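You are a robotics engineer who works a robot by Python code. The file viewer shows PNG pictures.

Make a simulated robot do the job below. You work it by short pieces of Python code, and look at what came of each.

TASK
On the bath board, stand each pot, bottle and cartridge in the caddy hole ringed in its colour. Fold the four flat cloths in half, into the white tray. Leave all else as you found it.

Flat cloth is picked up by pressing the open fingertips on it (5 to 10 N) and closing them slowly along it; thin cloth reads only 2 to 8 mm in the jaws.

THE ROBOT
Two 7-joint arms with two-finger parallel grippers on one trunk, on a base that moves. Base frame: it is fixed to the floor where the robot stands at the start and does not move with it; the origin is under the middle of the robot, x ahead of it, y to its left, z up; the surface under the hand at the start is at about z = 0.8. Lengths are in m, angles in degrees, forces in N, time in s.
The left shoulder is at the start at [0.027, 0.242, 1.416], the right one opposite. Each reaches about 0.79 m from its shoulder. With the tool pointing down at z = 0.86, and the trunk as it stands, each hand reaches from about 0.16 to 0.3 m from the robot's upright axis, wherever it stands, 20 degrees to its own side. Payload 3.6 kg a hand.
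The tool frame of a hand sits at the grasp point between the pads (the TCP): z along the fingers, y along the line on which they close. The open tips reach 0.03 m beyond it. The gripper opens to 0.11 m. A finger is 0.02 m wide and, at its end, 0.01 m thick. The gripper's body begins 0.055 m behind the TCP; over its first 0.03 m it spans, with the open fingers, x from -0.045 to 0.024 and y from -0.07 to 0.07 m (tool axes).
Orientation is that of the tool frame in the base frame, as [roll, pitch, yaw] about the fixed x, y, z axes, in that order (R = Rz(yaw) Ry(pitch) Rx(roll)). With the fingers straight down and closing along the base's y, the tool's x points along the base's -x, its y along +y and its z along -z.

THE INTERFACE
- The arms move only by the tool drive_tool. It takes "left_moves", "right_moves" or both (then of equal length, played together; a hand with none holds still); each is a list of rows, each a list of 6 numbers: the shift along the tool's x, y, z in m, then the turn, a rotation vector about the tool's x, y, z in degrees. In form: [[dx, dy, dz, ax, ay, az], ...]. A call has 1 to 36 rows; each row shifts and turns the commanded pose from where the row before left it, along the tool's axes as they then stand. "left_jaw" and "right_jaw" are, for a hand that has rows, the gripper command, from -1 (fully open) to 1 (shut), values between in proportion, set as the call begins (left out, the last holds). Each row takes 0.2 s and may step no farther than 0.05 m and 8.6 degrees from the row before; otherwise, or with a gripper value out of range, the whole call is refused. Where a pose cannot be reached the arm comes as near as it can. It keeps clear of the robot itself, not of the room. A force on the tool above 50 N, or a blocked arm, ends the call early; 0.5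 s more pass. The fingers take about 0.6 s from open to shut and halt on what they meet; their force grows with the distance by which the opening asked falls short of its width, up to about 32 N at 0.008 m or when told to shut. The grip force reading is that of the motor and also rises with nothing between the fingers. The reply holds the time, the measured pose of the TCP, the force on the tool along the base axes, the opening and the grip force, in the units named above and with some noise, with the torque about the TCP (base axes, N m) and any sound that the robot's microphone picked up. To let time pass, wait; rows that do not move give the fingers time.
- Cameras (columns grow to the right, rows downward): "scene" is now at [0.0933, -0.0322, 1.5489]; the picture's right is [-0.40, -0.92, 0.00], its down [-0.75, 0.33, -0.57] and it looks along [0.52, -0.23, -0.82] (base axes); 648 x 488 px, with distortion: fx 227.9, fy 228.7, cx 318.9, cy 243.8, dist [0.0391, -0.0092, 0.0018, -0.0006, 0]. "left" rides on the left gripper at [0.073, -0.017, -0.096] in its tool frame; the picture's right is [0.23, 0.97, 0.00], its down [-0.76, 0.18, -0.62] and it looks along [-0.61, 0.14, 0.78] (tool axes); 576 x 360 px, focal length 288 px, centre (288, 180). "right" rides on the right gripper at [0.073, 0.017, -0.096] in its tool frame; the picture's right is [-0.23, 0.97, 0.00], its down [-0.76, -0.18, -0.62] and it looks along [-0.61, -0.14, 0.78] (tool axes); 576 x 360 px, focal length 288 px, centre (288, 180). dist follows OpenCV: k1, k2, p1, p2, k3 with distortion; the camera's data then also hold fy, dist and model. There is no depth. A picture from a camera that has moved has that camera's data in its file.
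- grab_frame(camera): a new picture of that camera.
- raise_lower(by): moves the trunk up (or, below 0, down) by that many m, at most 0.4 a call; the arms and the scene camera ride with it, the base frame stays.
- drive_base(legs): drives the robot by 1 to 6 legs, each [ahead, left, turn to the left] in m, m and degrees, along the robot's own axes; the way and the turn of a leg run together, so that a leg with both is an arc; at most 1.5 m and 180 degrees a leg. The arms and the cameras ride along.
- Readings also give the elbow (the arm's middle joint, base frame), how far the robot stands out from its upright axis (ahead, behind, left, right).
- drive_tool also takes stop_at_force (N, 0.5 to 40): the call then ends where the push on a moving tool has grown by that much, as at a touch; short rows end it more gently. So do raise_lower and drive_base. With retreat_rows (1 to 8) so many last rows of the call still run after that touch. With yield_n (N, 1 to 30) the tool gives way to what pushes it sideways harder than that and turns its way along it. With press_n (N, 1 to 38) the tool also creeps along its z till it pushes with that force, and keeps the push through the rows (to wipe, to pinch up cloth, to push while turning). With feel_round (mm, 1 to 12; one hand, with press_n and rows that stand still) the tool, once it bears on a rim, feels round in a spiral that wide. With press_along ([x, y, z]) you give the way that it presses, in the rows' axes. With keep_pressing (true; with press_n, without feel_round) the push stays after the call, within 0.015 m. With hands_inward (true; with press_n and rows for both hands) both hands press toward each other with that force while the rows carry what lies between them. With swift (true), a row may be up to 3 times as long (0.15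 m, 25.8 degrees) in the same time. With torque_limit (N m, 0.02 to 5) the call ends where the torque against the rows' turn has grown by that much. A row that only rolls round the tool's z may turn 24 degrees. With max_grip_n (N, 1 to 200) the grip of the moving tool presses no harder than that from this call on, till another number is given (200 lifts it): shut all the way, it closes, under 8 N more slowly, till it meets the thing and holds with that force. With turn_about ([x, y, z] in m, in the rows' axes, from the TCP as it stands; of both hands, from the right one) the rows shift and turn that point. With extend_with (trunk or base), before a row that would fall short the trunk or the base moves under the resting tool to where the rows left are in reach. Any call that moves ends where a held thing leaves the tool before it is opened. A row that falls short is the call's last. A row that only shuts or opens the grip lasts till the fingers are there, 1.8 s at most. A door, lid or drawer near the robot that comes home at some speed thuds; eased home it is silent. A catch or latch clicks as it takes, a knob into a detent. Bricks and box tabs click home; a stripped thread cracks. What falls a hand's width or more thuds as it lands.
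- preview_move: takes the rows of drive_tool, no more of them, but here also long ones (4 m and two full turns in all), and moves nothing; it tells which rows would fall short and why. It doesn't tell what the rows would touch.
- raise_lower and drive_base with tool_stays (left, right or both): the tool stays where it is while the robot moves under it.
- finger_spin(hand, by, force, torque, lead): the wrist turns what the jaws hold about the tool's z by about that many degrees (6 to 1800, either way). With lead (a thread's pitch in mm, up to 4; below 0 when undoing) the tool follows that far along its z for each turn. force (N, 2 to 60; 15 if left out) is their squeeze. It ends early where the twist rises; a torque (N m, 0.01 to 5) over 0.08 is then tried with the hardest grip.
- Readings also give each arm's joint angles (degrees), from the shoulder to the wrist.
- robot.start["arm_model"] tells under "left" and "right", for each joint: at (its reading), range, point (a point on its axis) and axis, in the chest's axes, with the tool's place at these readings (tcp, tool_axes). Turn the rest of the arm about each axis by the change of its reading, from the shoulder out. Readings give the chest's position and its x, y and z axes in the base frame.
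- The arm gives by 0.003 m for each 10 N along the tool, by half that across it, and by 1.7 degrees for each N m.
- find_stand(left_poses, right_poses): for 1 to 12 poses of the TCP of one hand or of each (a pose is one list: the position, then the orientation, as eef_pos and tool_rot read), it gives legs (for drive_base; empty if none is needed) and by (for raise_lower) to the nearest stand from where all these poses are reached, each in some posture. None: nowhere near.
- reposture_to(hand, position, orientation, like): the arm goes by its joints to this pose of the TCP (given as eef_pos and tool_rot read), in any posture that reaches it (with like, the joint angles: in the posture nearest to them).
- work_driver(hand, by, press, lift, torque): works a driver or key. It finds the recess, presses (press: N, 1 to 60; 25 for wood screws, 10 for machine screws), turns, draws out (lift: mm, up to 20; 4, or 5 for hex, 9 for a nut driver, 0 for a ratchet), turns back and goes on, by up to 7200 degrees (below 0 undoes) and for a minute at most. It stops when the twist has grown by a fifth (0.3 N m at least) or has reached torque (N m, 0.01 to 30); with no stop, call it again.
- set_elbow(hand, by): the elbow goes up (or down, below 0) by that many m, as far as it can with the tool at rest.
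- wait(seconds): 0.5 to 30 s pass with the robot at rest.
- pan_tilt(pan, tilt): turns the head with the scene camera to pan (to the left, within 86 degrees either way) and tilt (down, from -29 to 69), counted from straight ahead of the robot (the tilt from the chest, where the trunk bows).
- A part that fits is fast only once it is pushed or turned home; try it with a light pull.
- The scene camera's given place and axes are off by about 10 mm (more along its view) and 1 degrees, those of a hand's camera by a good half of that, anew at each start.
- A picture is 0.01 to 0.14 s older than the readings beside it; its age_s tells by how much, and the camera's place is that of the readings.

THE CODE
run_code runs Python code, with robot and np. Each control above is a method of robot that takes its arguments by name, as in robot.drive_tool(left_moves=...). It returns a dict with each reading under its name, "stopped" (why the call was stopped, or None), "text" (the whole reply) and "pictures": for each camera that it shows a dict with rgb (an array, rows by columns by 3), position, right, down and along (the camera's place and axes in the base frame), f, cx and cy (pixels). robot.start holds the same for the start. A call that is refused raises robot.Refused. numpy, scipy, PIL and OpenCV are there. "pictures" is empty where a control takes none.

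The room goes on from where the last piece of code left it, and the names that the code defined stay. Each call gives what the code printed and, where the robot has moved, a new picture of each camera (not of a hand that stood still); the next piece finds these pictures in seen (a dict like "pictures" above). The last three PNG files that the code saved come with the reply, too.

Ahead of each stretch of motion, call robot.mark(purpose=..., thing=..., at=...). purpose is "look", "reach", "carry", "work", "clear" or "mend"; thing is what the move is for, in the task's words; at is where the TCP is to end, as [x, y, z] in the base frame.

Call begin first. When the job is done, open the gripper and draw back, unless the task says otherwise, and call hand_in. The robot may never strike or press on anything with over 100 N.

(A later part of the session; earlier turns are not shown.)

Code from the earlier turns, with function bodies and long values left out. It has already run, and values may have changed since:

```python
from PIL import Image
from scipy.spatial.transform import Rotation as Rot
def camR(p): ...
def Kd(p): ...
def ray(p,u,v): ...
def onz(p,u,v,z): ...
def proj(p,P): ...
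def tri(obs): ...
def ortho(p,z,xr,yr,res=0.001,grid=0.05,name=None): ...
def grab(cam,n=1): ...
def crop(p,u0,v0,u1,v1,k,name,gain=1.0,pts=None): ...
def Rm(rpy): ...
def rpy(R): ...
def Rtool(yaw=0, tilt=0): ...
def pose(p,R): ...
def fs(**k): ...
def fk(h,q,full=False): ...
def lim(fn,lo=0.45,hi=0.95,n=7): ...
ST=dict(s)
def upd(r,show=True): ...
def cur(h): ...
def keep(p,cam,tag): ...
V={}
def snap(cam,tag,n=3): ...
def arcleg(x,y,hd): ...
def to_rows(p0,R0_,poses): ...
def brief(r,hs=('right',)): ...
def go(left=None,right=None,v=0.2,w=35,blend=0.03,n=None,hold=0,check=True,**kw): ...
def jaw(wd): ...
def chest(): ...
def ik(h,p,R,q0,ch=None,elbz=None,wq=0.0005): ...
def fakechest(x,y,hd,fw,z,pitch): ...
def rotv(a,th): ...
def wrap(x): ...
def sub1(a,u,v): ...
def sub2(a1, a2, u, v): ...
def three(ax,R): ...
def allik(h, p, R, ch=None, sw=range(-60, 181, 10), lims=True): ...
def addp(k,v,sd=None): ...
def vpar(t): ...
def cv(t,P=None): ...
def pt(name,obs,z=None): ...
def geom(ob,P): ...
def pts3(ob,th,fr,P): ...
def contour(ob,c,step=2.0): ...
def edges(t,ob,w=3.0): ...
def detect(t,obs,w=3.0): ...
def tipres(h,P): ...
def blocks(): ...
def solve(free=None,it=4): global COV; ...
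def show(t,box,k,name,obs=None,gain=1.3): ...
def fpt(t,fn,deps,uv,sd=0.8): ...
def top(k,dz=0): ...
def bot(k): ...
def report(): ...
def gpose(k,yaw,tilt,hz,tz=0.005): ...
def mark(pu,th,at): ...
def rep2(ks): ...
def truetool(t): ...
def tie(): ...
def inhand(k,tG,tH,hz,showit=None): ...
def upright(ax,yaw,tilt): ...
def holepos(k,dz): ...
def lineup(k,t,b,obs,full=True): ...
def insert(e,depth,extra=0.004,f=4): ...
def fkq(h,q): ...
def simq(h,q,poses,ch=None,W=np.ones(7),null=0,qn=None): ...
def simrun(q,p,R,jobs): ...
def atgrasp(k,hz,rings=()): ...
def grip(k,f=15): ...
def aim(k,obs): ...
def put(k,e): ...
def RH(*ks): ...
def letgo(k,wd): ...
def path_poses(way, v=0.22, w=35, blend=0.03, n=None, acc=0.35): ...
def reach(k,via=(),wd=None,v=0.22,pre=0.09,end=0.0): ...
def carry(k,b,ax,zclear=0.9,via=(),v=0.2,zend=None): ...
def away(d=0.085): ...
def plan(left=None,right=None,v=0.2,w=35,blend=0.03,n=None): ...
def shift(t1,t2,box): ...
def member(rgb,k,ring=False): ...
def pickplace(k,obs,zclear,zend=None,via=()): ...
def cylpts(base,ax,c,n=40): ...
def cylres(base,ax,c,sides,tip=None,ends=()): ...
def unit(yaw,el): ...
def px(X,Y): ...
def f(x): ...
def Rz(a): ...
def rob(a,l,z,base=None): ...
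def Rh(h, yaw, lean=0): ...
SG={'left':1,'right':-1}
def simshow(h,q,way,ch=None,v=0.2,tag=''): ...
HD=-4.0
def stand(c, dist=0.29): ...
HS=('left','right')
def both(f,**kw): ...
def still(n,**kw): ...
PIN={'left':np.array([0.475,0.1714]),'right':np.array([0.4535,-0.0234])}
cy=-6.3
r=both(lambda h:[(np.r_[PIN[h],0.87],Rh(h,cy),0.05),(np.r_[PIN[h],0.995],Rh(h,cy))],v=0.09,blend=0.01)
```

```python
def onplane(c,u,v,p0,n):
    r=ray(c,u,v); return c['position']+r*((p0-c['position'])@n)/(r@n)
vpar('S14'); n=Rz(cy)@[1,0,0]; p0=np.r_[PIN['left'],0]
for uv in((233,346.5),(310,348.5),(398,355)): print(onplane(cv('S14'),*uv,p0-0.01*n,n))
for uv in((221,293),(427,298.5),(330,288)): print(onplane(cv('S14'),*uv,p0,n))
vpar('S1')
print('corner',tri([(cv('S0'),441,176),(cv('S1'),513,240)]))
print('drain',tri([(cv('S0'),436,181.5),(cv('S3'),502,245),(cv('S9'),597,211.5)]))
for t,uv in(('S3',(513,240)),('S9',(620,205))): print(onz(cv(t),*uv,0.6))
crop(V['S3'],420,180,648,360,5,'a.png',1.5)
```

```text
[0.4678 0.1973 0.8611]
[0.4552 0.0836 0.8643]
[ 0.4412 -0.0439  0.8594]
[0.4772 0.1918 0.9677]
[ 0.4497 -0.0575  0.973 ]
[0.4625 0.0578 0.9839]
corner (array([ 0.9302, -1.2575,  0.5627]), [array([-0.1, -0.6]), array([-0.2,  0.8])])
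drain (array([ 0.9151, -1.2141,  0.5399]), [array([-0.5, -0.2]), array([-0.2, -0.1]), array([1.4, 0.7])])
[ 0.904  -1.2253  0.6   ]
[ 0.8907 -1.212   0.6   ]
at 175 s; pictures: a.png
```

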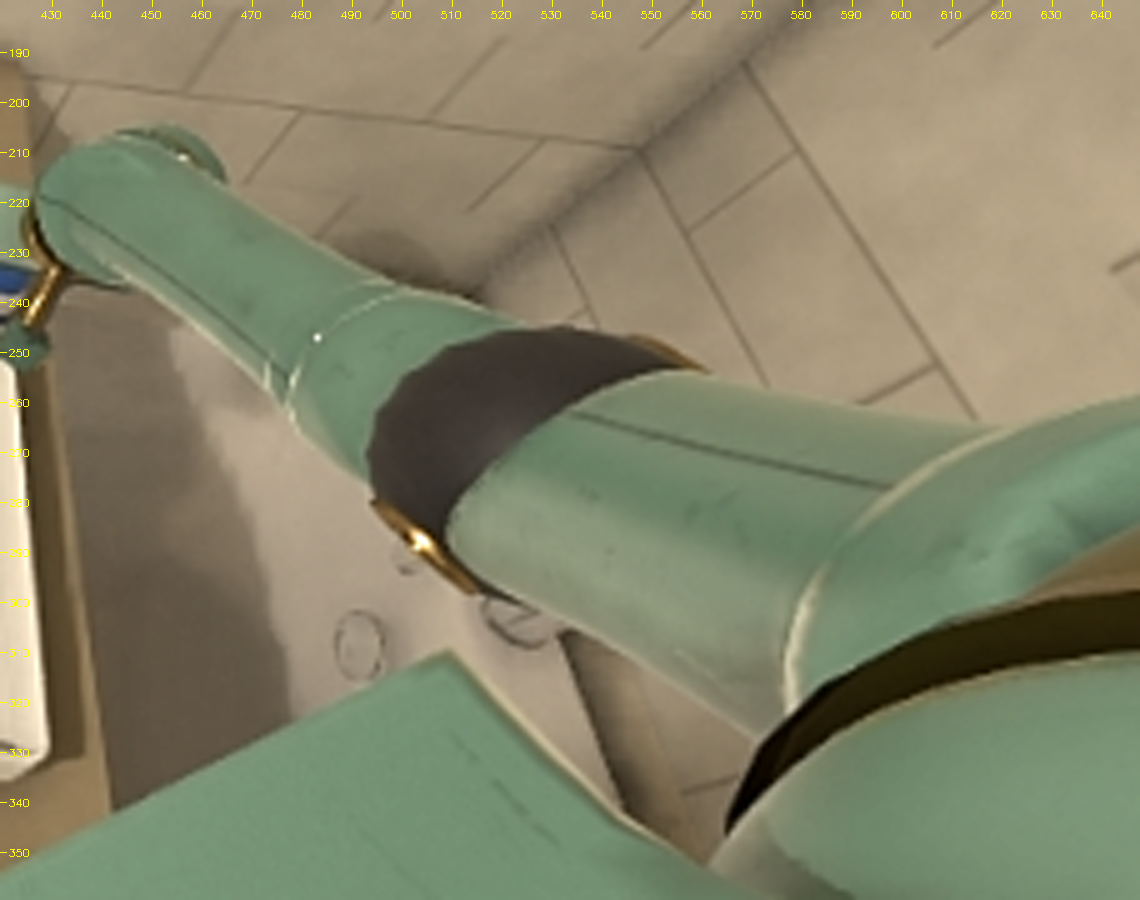

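```python
TC=np.array([0.4835,-0.4945]); TU=Rz(HD)[:2,0]; TW=Rz(HD)[:2,1]
x,y=stand(TC); leg=arcleg(x,y,HD); print(x,y,leg)
mark('carry','blue cloth',[0.41,-0.585,0.992])
r=upd(robot.drive_base(legs=[leg]),False); brief(r,HS); print(r['robot x, y, heading'])
snap('scene','S15',3); vpar('S15')
ortho(cv('S15'),0.845,(0.25,0.75),(-0.75,-0.25),0.0006,name='a.png')
```

```text
-0.023132500454279337 -0.45903572496820044 [-0.005163861570945325, -0.5642939796734131, -0.20000000000000018]
t 182.7 stopped: stopped in leg 1: the robot was blocked (the scanner: something stands in the base's way); the commanded pose is now the measured one
left [0.432, -0.3406, 0.9918] [-179.7, -0.1, 83.6] F [0.0, -0.6, 0.1] T [-0.12, 0.02, -0.01] open 0.0023 32.0 elb [0.3889, -0.0561, 1.154] q [128.1, 31.9, -89.5, 113.5, 149.6, -114.7, 28.4]
right [0.4101, -0.5352, 0.992] [179.9, 0.1, -96.4] F [0.2, 1.1, -0.7] T [0.06, 0.01, 0.01] open 0.0022 32.2 elb [0.338, -0.813, 1.14] q [124.3, 30.8, -84.7, 114.5, 150.2, -118.9, 37.8]
  > stops so far: 1
  > stopped in leg 1: the robot was blocked (the scanner: something stands in the base's way); the commanded pose is now the measured one
[-0.0234, -0.4044, -4.3]
at 183 s; pictures: scene, right, left, a.png
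```

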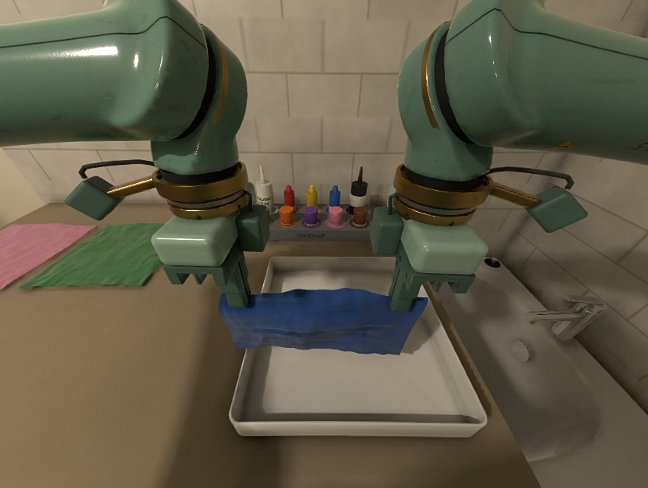

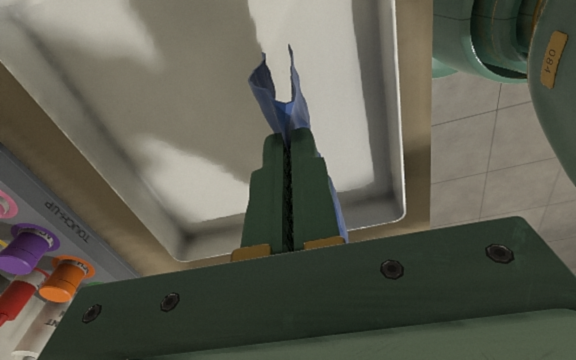

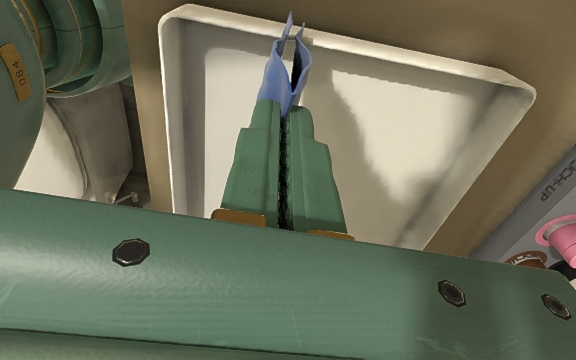

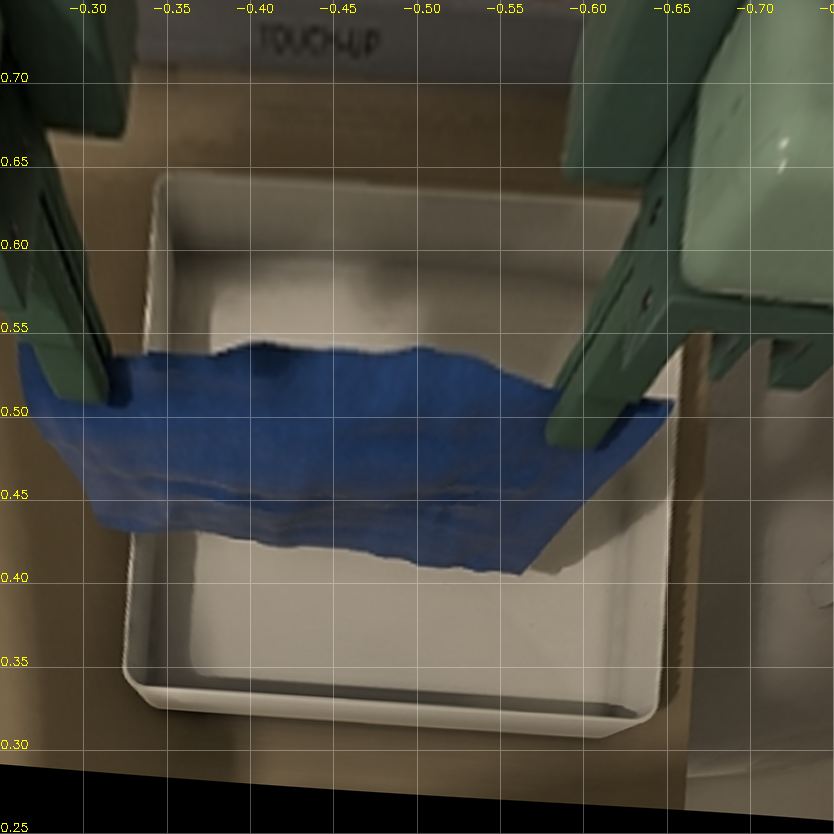

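```python
ZF=0.805
def tp(h,u,z,lean=0,half=None,w=0.0):
    half=HALF if half is None else half
    R=Rh(h,HD,lean); tip=np.r_[TC+u*TU+(w+SG[h]*half)*TW,z]; return tip-0.03*R[:,2],R
HALF=np.linalg.norm(cur('left')[0]-cur('right')[0])/2; print(HALF)
LAY=[(0.0,0.103,0),(0.018,0.092,3),(0.04,0.075,9),(0.065,0.053,17),(0.09,0.032,25),(0.112,0.016,30)]
def layway(h,u0,sg,zf=ZF): return [tp(h,u0+sg*du,zf+dz,-sg*l)+(0.06,0.06) for du,dz,l in LAY]
u0=-0.13
def preway(h): return [tp(h,u0+0.02,0.962),tp(h,u0-0.002,0.935)+(0.05,0.06)]
for h in HS: simshow(h,ST[h+'_joint angles'],[cur(h)]+preway(h)+layway(h,u0,1),v=0.1)
mark('carry','blue cloth',tp('right',u0+0.112,ZF+0.016,-30)[0])
r=both(lambda h:preway(h)+layway(h,u0,1),v=0.1,w=25,blend=0.012)
snap('left','L16',1); snap('right','R16',1); snap('scene','S16',3); vpar('S16')
ortho(cv('S16'),0.81,(0.28,0.68),(-0.7,-0.28),0.0005,name='a.png')
```

```text
0.09791426096335508
left  margin 4.0 j 5 q4min 73.0 q2 13.0 30.0 elb low [ 0.43 -0.16  1.05] end [ 107.   13.  -98.   73.  160. -121.   12.] [ 0.43 -0.16  1.05]
right  margin 5.0 j 5 q4min 82.0 q2 28.0 43.0 elb low [ 0.36 -0.8   1.04] end [ 104.   28.  -93.   82.  159. -130.   12.] [ 0.36 -0.8   1.04]
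t 187.5 stopped: None
left [0.4877, -0.3965, 0.8465] [-149.9, 0.2, 85.9] F [-0.4, 0.3, 0.3] T [-0.1, -0.09, 0.05] open 0.0023 32.2 elb [0.431, -0.1579, 1.0489] q [106.9, 12.9, -98.1, 72.8, 159.8, -120.4, 11.1]
right [0.4732, -0.5917, 0.8469] [150.0, 0.0, -94.0] F [0.3, 0.5, -0.5] T [0.04, 0.04, 0.03] open 0.0022 32.0 elb [0.36, -0.7991, 1.036] q [103.9, 27.9, -93.0, 82.1, 159.1, -129.1, 12.3]
  > left joints allow a turn about the tool's z of: [210.0, -170.0]
  > right joints allow a turn about the tool's z of: [180.0, -200.0]
  > stops so far: 1
at 187 s; pictures: scene, right, left, a.png
```

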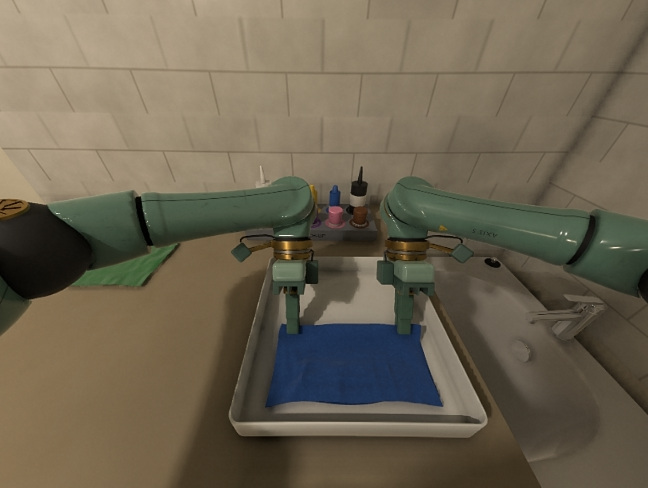

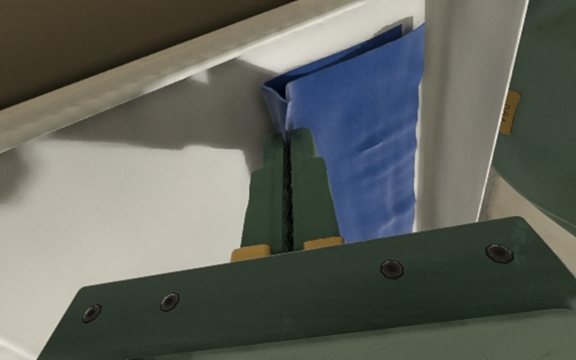

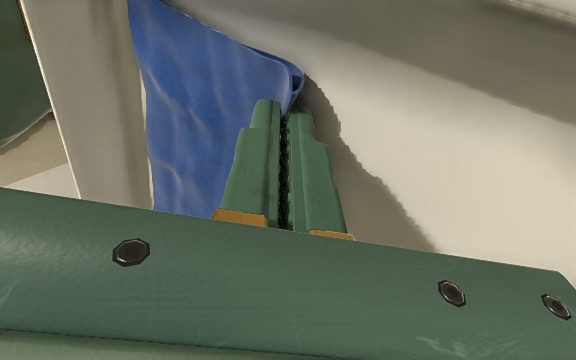

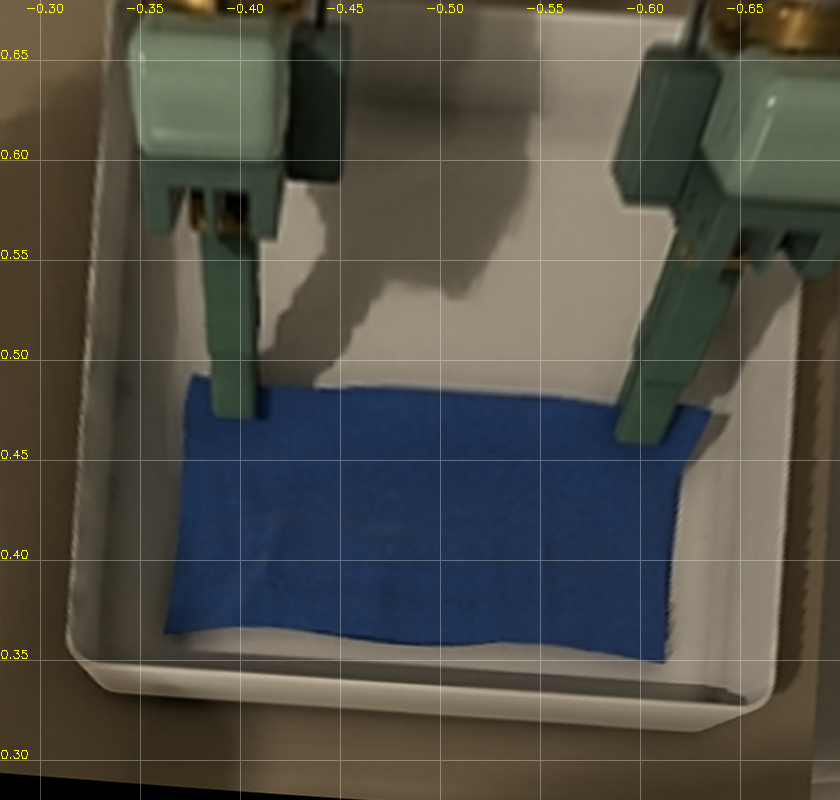

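```python
mark('clear','blue cloth',rob(0.44,-0.098,0.915))
r=still(1,left_jaw=jaw(0.02),right_jaw=jaw(0.02))
hd=ST['robot x, y, heading'][2]
def offway(h,u,sg,zf=ZF): return [tp(h,u+sg*0.022,zf+0.036,-sg*24)+(0.06,),tp(h,u+sg*0.02,zf+0.075,-sg*8),(rob(0.44,0.098*SG[h],0.915),Rh(h,hd))]
for h in HS: simshow(h,ST[h+'_joint angles'],[cur(h)]+offway(h,u0+0.112,1),v=0.1)
r=both(lambda h:offway(h,u0+0.112,1),v=0.13,w=35,blend=0.015)
snap('scene','S17',4); vpar('S17'); snap('left','L17',1); snap('right','R17',1)
ortho(cv('S17'),0.81,(0.28,0.68),(-0.7,-0.28),0.0005,name='a.png')
```

```text
t 188.0 stopped: None
left [0.4873, -0.3965, 0.8468] [-149.9, 0.2, 85.9] F [-0.4, 0.9, 0.1] T [-0.11, -0.05, 0.05] open 0.0204 0.0 elb [0.431, -0.1579, 1.0489] q [107.0, 12.9, -98.1, 73.0, 159.9, -120.4, 11.2]
right [0.474, -0.5917, 0.8472] [150.0, 0.0, -94.1] F [0.2, 0.1, -0.1] T [0.04, 0.03, 0.03] open 0.0202 0.2 elb [0.36, -0.7991, 1.036] q [104.0, 27.8, -93.0, 81.9, 159.2, -129.3, 12.2]
  > left joints allow a turn about the tool's z of: [210.0, -170.0]
  > right joints allow a turn about the tool's z of: [180.0, -200.0]
  > stops so far: 1
left  margin 6.0 j 5 q4min 73.0 q2 13.0 33.0 elb low [ 0.43 -0.16  1.06] end [ 120.   33.  -94.  120.  135. -105.   30.] [ 0.4  -0.05  1.11]
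right  margin 6.0 j 5 q4min 82.0 q2 28.0 34.0 elb low [ 0.36 -0.8   1.04] end [ 113.   32.  -87.  120.  136. -114.   36.] [ 0.35 -0.82  1.09]
t 190.5 stopped: None
left [0.4223, -0.34, 0.9152] [-180.0, 0.0, 86.0] F [0.1, 0.4, 0.1] T [-0.06, 0.02, -0.01] open 0.0204 0.1 elb [0.3991, -0.051, 1.1149] q [120.4, 32.9, -94.2, 120.5, 134.7, -105.3, 30.5]
right [0.407, -0.5353, 0.9147] [-179.8, 0.0, -94.2] F [0.3, -0.2, -0.3] T [0.03, 0.03, 0.0] open 0.0202 0.1 elb [0.3481, -0.8181, 1.0843] q [113.1, 31.8, -86.3, 120.1, 135.8, -114.3, 36.3]
  > left joints allow a turn about the tool's z of: [240.0, -190.0]
  > right joints allow a turn about the tool's z of: [190.0, -240.0]
  > stops so far: 1
at 191 s; pictures: scene, right, left, a.png
```

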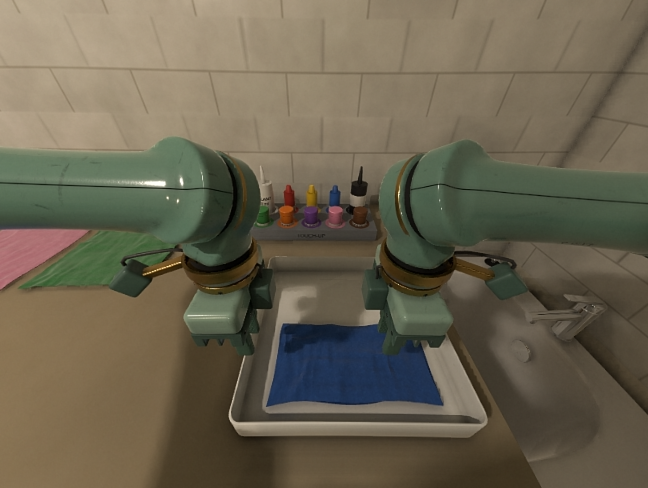

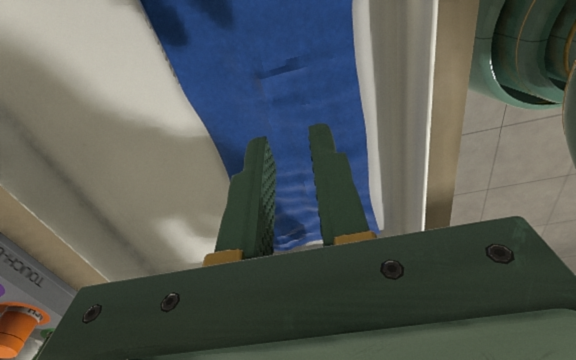

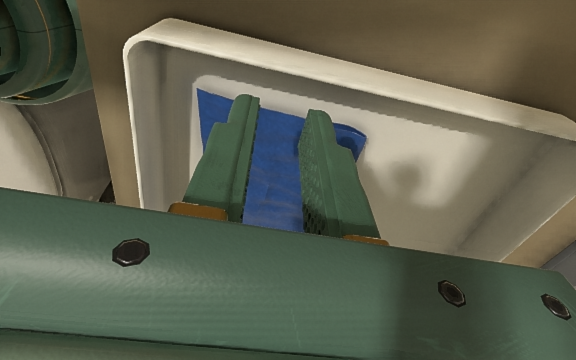

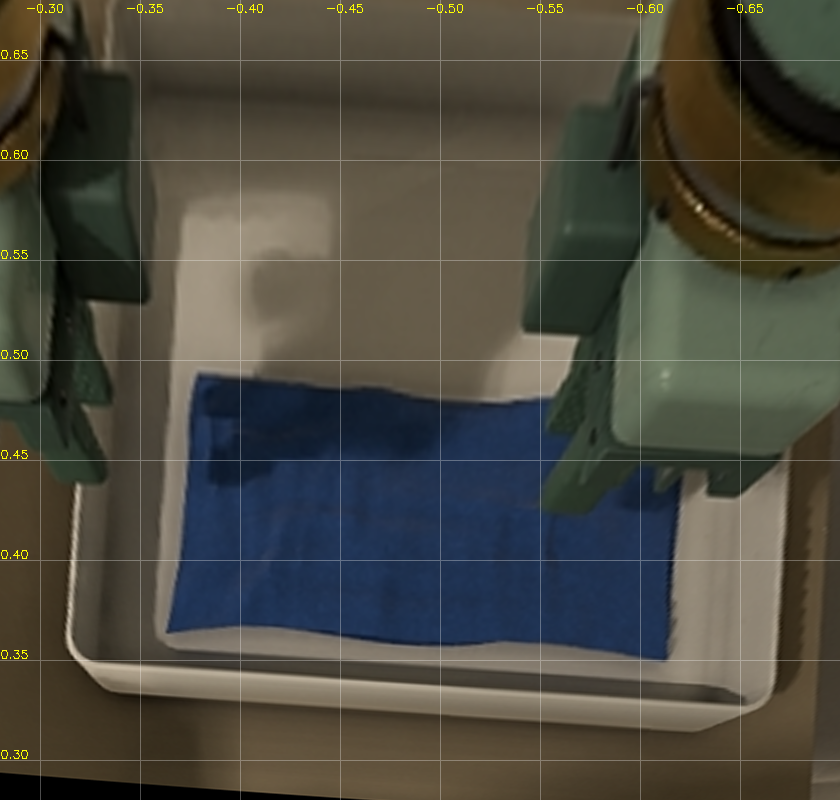

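```python
crop(V['S14'],0,180,200,440,4,'a.png',1.3); crop(V['S3'],0,120,200,330,5,'b.png',1.3); crop(V['S0'],0,220,200,440,4,'c.png',1.3)
```

```text
at 191 s; pictures: a.png, b.png, c.png
```

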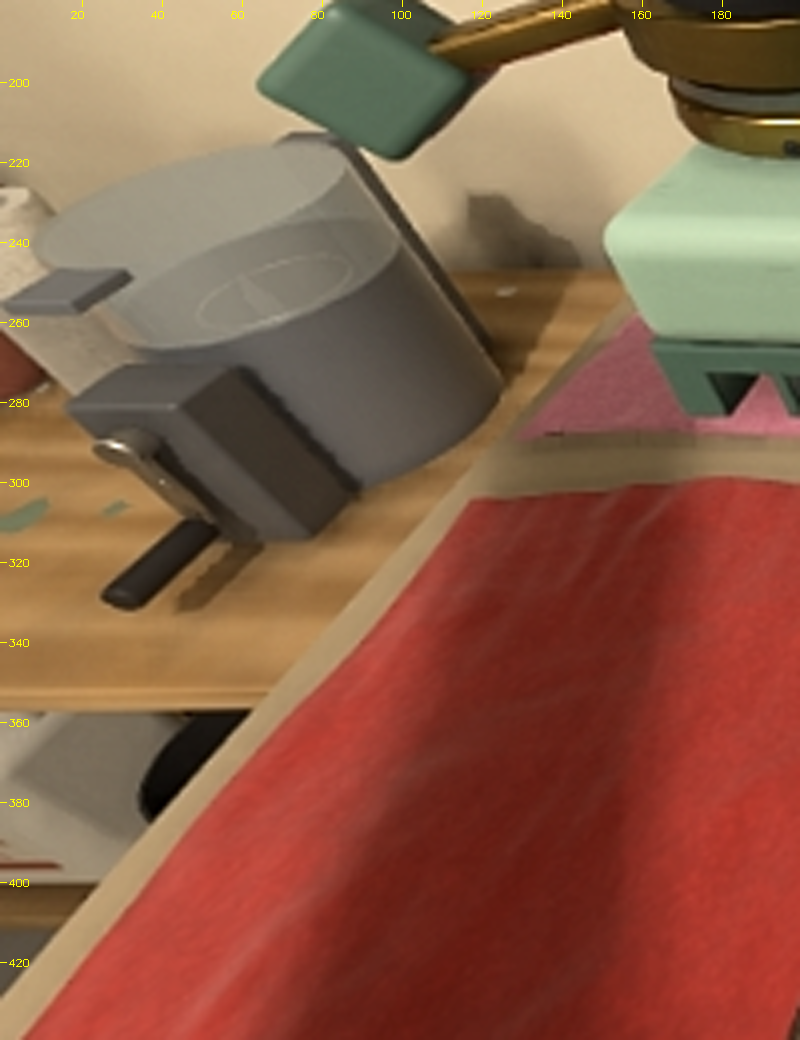

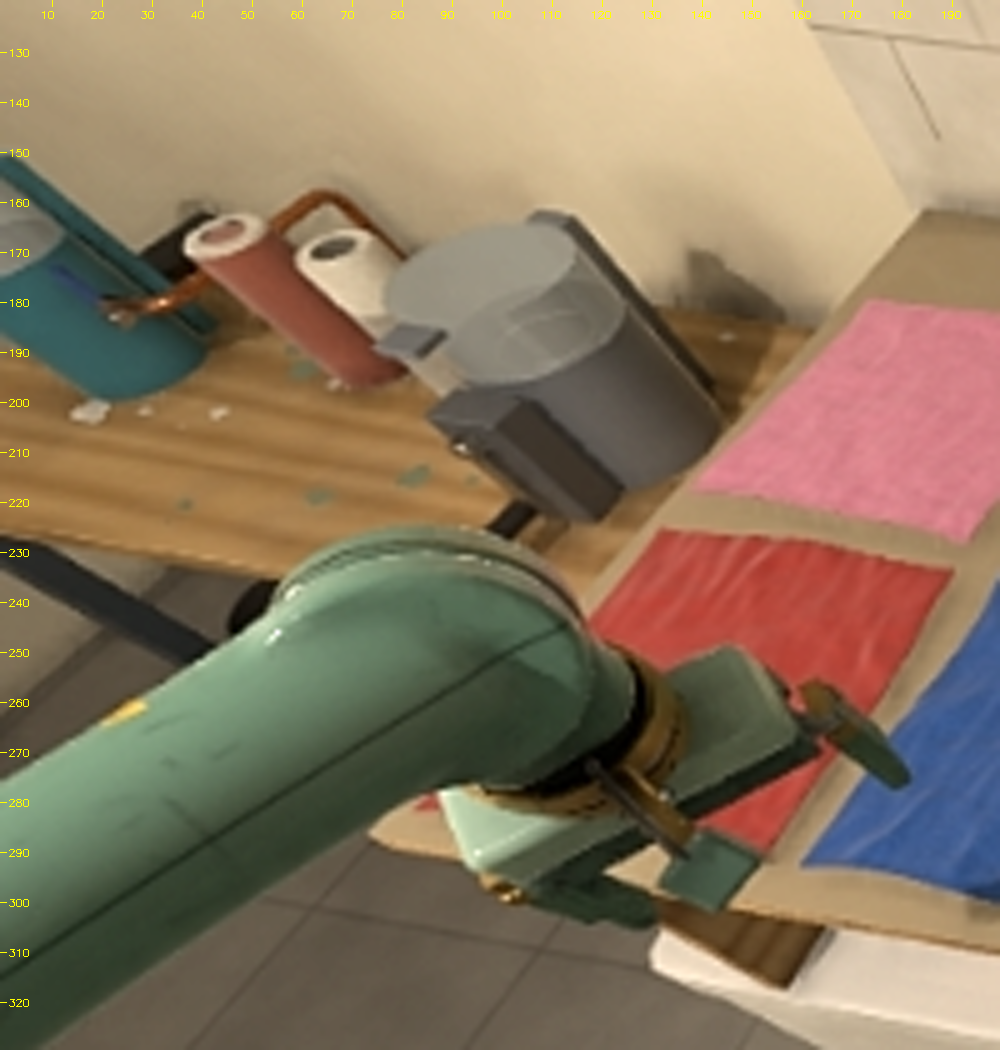

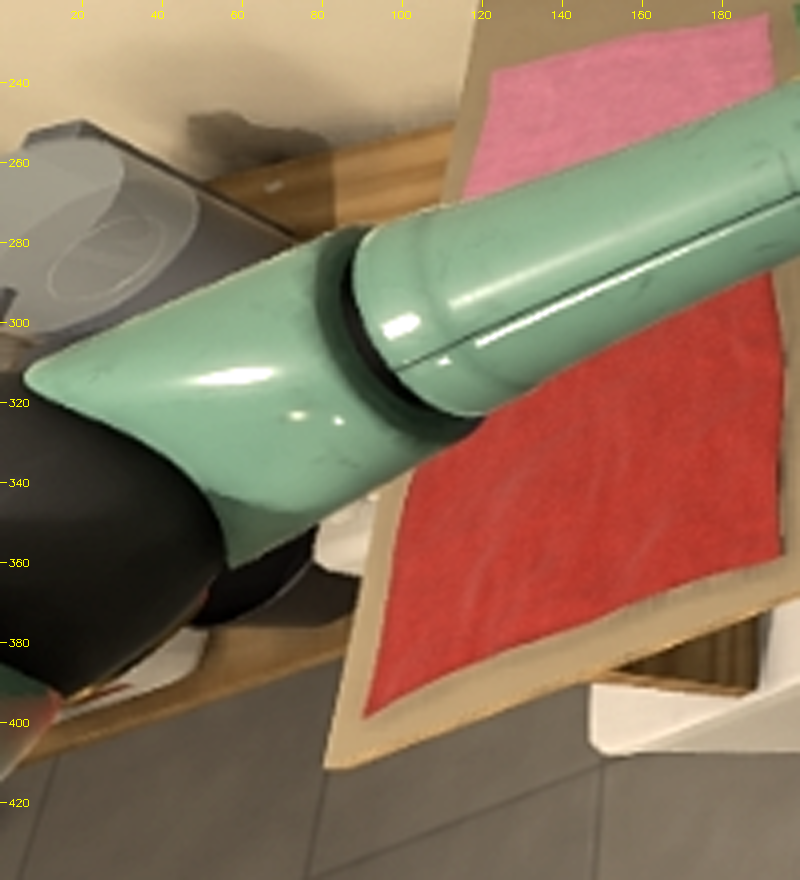

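```python
print('tab',tri([(cv('S14'),18,257),(cv('S3'),84,191)]))
print('hub',tri([(cv('S14'),28,292),(cv('S3'),92,209)]))
print('top back',tri([(cv('S14'),82,213),(cv('S3'),112,162),(cv('S0'),20,250)]))
print('speck',tri([(cv('S14'),125.5,252),(cv('S3'),144.7,186.5),(cv('S0'),68,266)]))
```

```text
tab (array([0.7454, 0.7512, 0.8268]), [array([1. , 0.1]), array([-0.5, -0.1])])
hub (array([0.7357, 0.7964, 0.7204]), [array([0.1, 0. ]), array([-0.1, -0. ])])
top back (array([0.9308, 0.7368, 0.84  ]), [array([ 0.7, -0.7]), array([0.4, 0.6]), array([-1.2,  0.2])])
speck (array([1.014 , 0.7698, 0.6219]), [array([0.2, 0.1]), array([-0.1,  0.1]), array([-0.2, -0.2])])
at 191 s; pictures: none, as the robot has not moved
```

```python
x,y=stand((0.479,0.345),0.292); leg=arcleg(x,y,HD); print(x,y,leg)
mark('reach','red cloth',[0.467,0.25,0.915])
r=upd(robot.drive_base(legs=[leg]),False); brief(r,HS); print(r['robot x, y, heading'])
snap('scene','S18',4); vpar('S18'); snap('left','L18',2); snap('right','R18',2); vpar('L18'); vpar('R18')
ortho(cv('S18'),0.803,(0.3,0.95),(0.15,0.55),0.0006,name='a.png')
A=ortho(cv('L18'),0.803,(0.3,0.66),(0.35,0.55),0.0005); B=ortho(cv('R18'),0.803,(0.3,0.66),(0.15,0.35),0.0005); Image.fromarray(np.hstack([A,B])).save('b.png')
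```

```text
0.03333376481060463 0.3761966364632576 [9.491058661275047e-05, 0.7826565142968835, 0.2999999999999998]
t 195.0 stopped: None
left [0.4829, 0.4399, 0.9153] [-179.9, 0.0, 86.0] F [0.1, 0.7, 0.0] T [-0.1, 0.02, 0.0] open 0.0204 0.0 elb [0.46, 0.7279, 1.115] q [120.4, 32.9, -94.3, 120.4, 134.9, -105.4, 30.4]
right [0.4678, 0.2444, 0.9146] [-179.9, 0.0, -94.2] F [0.2, 0.2, -0.3] T [-0.02, 0.02, 0.0] open 0.0202 0.0 elb [0.4089, -0.038, 1.084] q [113.1, 31.8, -86.3, 120.0, 135.9, -114.4, 36.2]
  > stops so far: 1
[0.0391, 0.3722, -4.5]
at 195 s; pictures: scene, right, left, a.png, b.png
```

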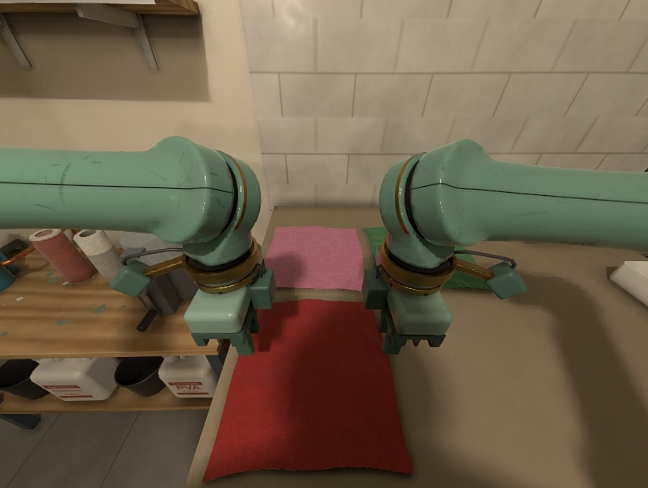

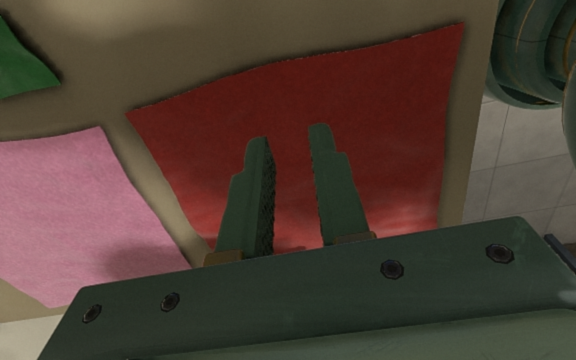

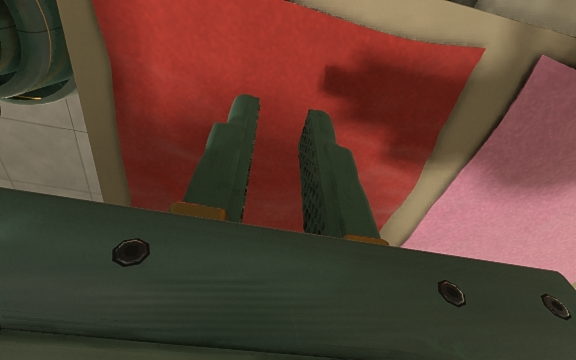

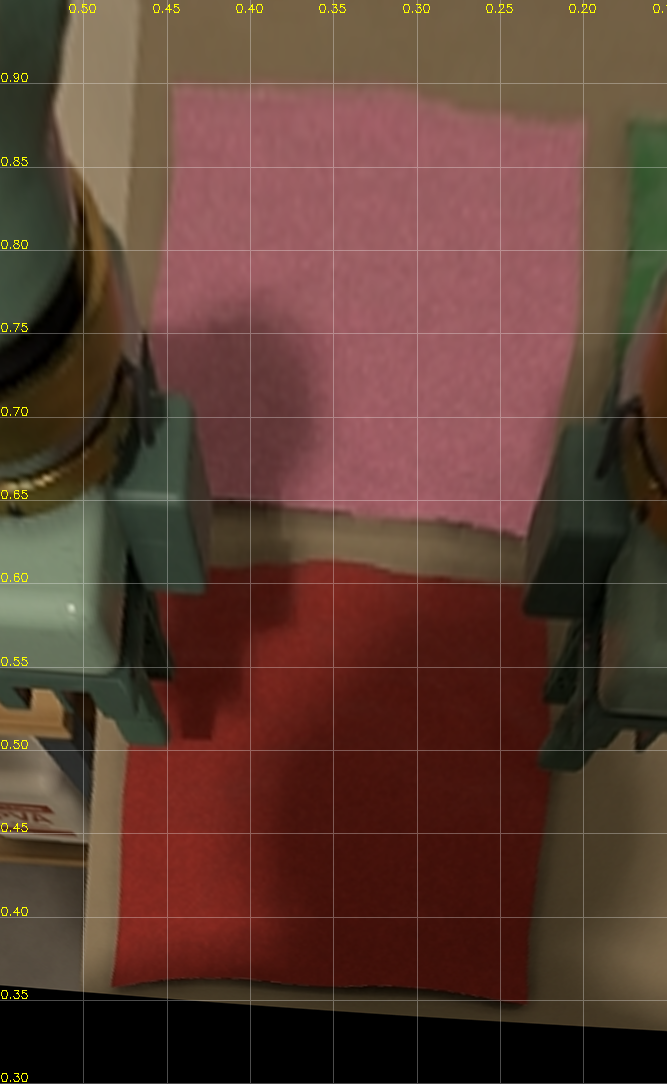

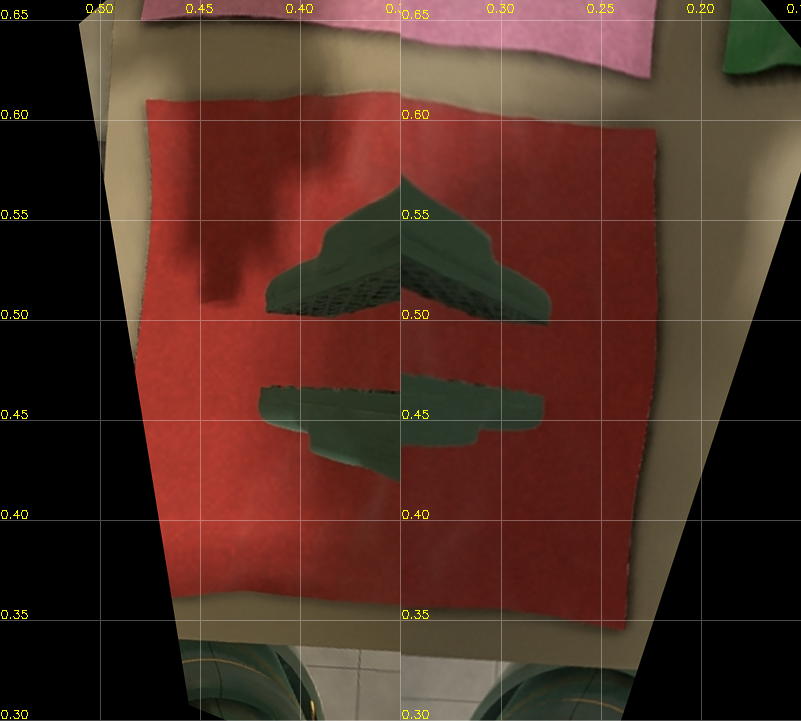

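```python
LEV={'left':-0.3,'right':-0.35}
def Rpin(h,cy): return Rh(h,cy)@Rot.from_euler('x',LEV[h],degrees=True).as_matrix()
def pinch(name,PIN,cy,pre=()):
    mark('reach',name,[*PIN['right'],0.833])
    both(lambda h:[(np.r_[PIN[h],0.86],Rpin(h,cy)),(np.r_[PIN[h],0.8345],Rpin(h,cy))],v=0.12,blend=0.01,left_jaw=jaw(0.05),right_jaw=jaw(0.05))
    mark('work',name,[*PIN['right'],0.83])
    r=still(6,press_n=7,keep_pressing=True)
    assert min(r[h+'_contact_force'][2] for h in HS)>4.5
    r=still(6,press_n=7,left_jaw=1,right_jaw=1,max_grip_n=30)
    return r
PIN={'left':np.array([0.484,0.449]),'right':np.array([0.471,0.2535])}; cy=-3.6
r=pinch('red cloth',PIN,cy)
snap('left','L19',1); snap('right','R19',1); snap('scene','S19',3); vpar('S19')
ortho(cv('S19'),0.804,(0.3,0.7),(0.15,0.55),0.0006,name='b.png')
```

```text
t 196.5 stopped: None
left [0.484, 0.4492, 0.8347] [179.7, -0.1, 86.4] F [0.0, 0.8, 0.5] T [-0.1, 0.0, -0.01] open 0.0504 0.1 elb [0.4638, 0.736, 1.0592] q [109.2, 34.4, -98.0, 122.1, 119.0, -100.5, 29.5]
right [0.4704, 0.2539, 0.8338] [179.4, -0.1, -93.7] F [0.0, 0.2, 0.2] T [-0.01, 0.01, 0.01] open 0.0502 0.1 elb [0.4138, -0.0289, 1.0259] q [101.5, 30.0, -89.6, 118.8, 121.1, -110.0, 33.6]
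  > left joints allow a turn about the tool's z of: [230.0, -180.0]
  > right joints allow a turn about the tool's z of: [180.0, -230.0]
  > stops so far: 1
t 197.8 stopped: None
left [0.4839, 0.4491, 0.8304] [179.6, -0.2, 86.4] F [2.4, 1.5, 6.8] T [-0.01, 0.0, -0.04] open 0.0504 0.1 elb [0.4641, 0.7351, 1.0573] q [108.7, 34.3, -98.2, 121.9, 118.1, -100.3, 29.5]
right [0.4708, 0.254, 0.83] [179.5, -0.2, -93.7] F [-1.6, -0.9, 7.5] T [-0.05, 0.03, 0.01] open 0.0502 0.1 elb [0.414, -0.029, 1.0231] q [101.0, 30.0, -89.8, 118.5, 120.3, -109.8, 33.2]
  > left joints allow a turn about the tool's z of: [230.0, -170.0]
  > right joints allow a turn about the tool's z of: [180.0, -230.0]
  > stops so far: 1
t 204.0 stopped: None
left [0.4827, 0.4484, 0.8306] [179.8, 0.3, 86.4] F [-2.9, -2.1, 8.2] T [-0.09, 0.09, 0.05] open 0.0021 31.3 elb [0.4641, 0.736, 1.0559] q [108.5, 34.4, -98.1, 122.1, 118.0, -99.8, 29.3]
right [0.4697, 0.2548, 0.83] [179.6, 0.2, -93.6] F [0.6, 2.5, 6.8] T [0.08, 0.01, 0.03] open 0.0032 7.2 elb [0.414, -0.0303, 1.0229] q [100.9, 30.1, -89.7, 118.9, 120.0, -109.4, 33.2]
  > left joints allow a turn about the tool's z of: [230.0, -170.0]
  > right joints allow a turn about the tool's z of: [180.0, -230.0]
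  > stops so far: 1
at 204 s; pictures: scene, right, left, b.png
```

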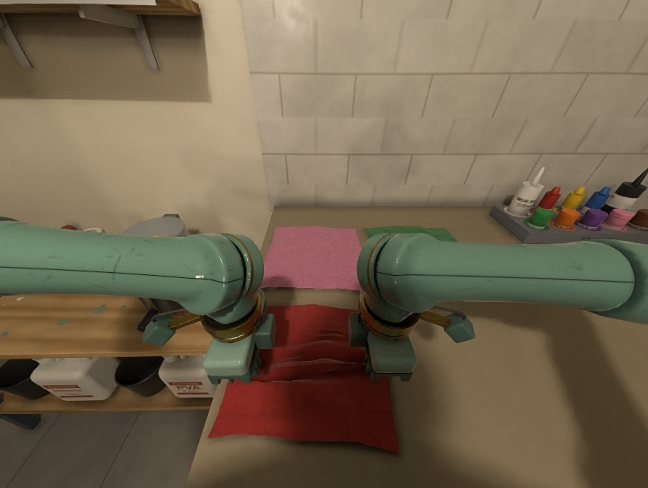

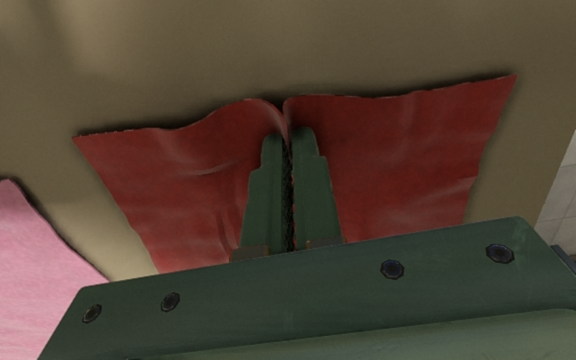

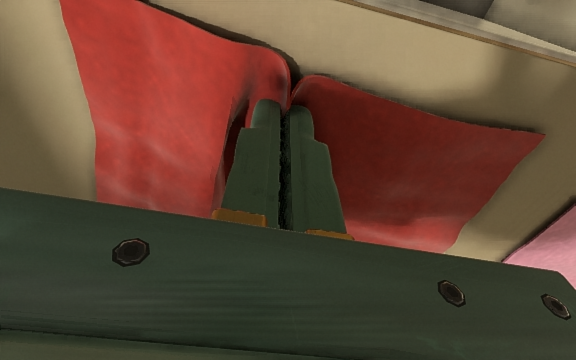

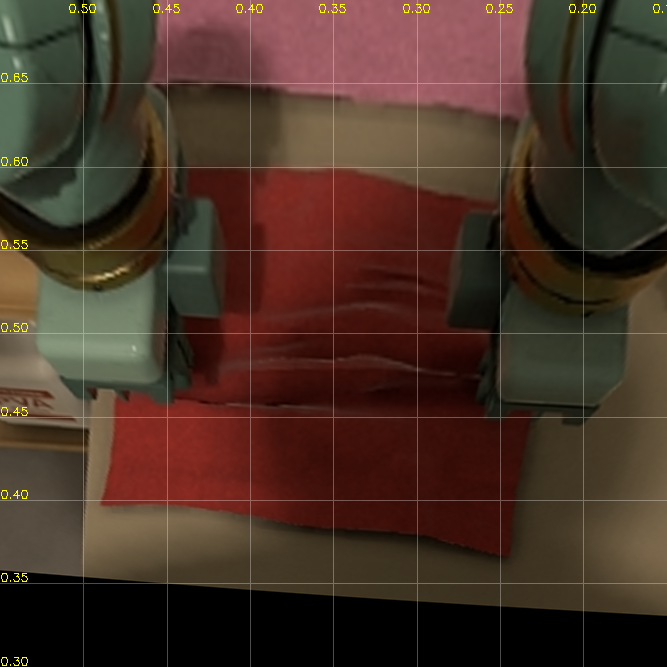

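```python
print(r['text'])
print({k:ST[k] for k in ST if 'opening' in k or 'finger' in k or 'contact' in k})
crop(V['L19'],40,0,576,260,2,'a.png',1.3); crop(V['R19'],40,40,576,290,2,'b.png',1.8)
```

```text
clock: 204.0
left_eef_pos: [0.4827, 0.4484, 0.8306]
left_tool_rot: [179.8, 0.3, 86.4]
left_contact_force: [-2.9, -2.1, 8.2]
left_mean force: [-2.72, -1.62, 6.99]
left_wrist_torque: [-0.09, 0.09, 0.05]
left_opening: 0.0021
left_finger_force: 31.3
left_joint angles: [108.5, 34.4, -98.1, 122.1, 118.0, -99.8, 29.3]
left_elbow: [0.4641, 0.736, 1.0559]
right_eef_pos: [0.4697, 0.2548, 0.83]
right_tool_rot: [179.6, 0.2, -93.6]
right_contact_force: [0.6, 2.5, 6.8]
right_mean force: [0.33, 2.5, 6.99]
right_wrist_torque: [0.08, 0.01, 0.03]
right_opening: 0.0032
right_finger_force: 7.2
right_joint angles: [100.9, 30.1, -89.7, 118.9, 120.0, -109.4, 33.2]
right_elbow: [0.414, -0.0303, 1.0229]
left joints allow a turn about the tool's z of: [230.0, -170.0]
right joints allow a turn about the tool's z of: [180.0, -230.0]
trunk travel left (down, up): [-0.17, 0.593]
robot x, y, heading: [0.0391, 0.3722, -4.5]
stands out: [0.5, 0.3, 0.46, 0.43]
chest position: [0.1408, 0.3655, 1.0568]
chest axes: [[0.9551, -0.074, -0.2869], [0.0772, 0.997, 0.0], [0.2861, -0.0221, 0.9579]]
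head pan, tilt: [0.1, 38.0]
stops so far: 1
{'left_contact_force': [-2.9, -2.1, 8.2], 'left_opening': 0.0021, 'left_finger_force': 31.3, 'right_contact_force': [0.6, 2.5, 6.8], 'right_opening': 0.0032, 'right_finger_force': 7.2}
at 204 s; pictures: a.png, b.png
```

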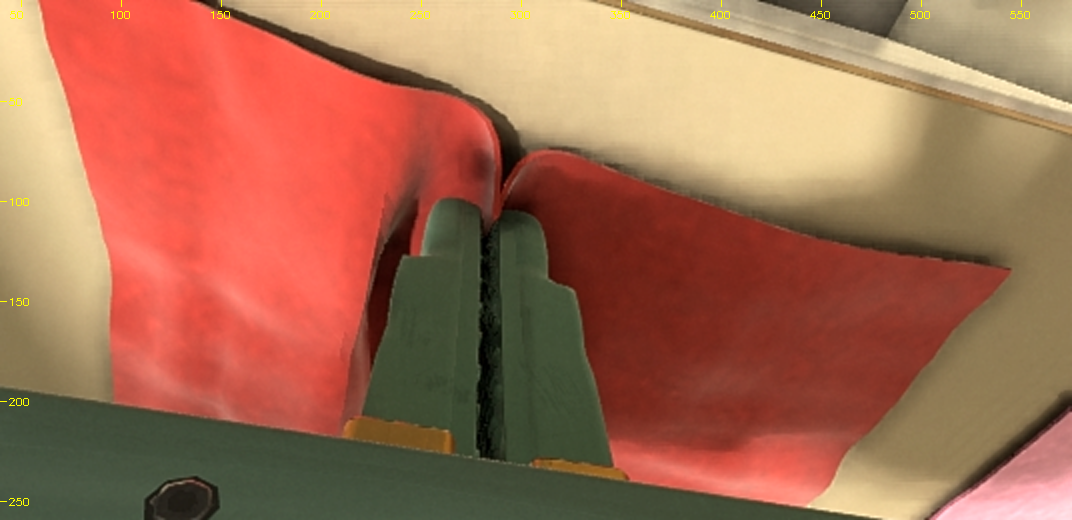

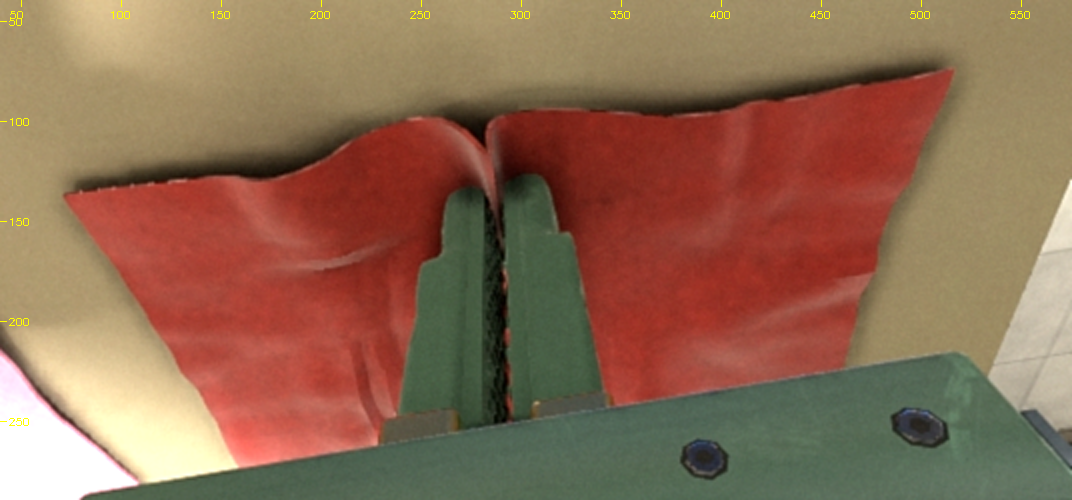

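```python
def lift(name,PIN,cy,z=0.995):
    mark('carry',name,[*PIN['right'],z])
    return both(lambda h:[(np.r_[PIN[h],0.87],Rh(h,cy),0.05),(np.r_[PIN[h],z],Rh(h,cy))],v=0.09,blend=0.01)
r=lift('red cloth',PIN,cy)
snap('left','L20',1); snap('right','R20',1); snap('scene','S20',3); vpar('S20')
crop(V['S20'],180,260,460,420,4,'a.png',1.8)
crop(V['L20'],200,0,400,160,4,'b.png',1.5); crop(V['R20'],200,0,400,160,4,'c.png',1.8)
```

```text
t 206.6 stopped: None
left [0.4842, 0.4482, 0.9919] [179.7, -0.1, 86.4] F [-0.1, -1.9, 0.0] T [-0.18, 0.02, 0.01] open 0.0021 32.3 elb [0.44, 0.734, 1.1668] q [132.1, 33.7, -93.0, 116.5, 149.3, -110.5, 29.0]
right [0.4719, 0.2537, 0.9925] [179.8, -0.1, -93.7] F [0.4, 2.5, -0.4] T [0.1, 0.02, 0.0] open 0.0027 4.6 elb [0.402, -0.0239, 1.1441] q [125.5, 29.2, -85.6, 113.4, 150.4, -118.0, 34.9]
  > left joints allow a turn about the tool's z of: [230.0, -180.0]
  > right joints allow a turn about the tool's z of: [180.0, -230.0]
  > stops so far: 1
at 207 s; pictures: scene, right, left, a.png, b.png, c.png
```

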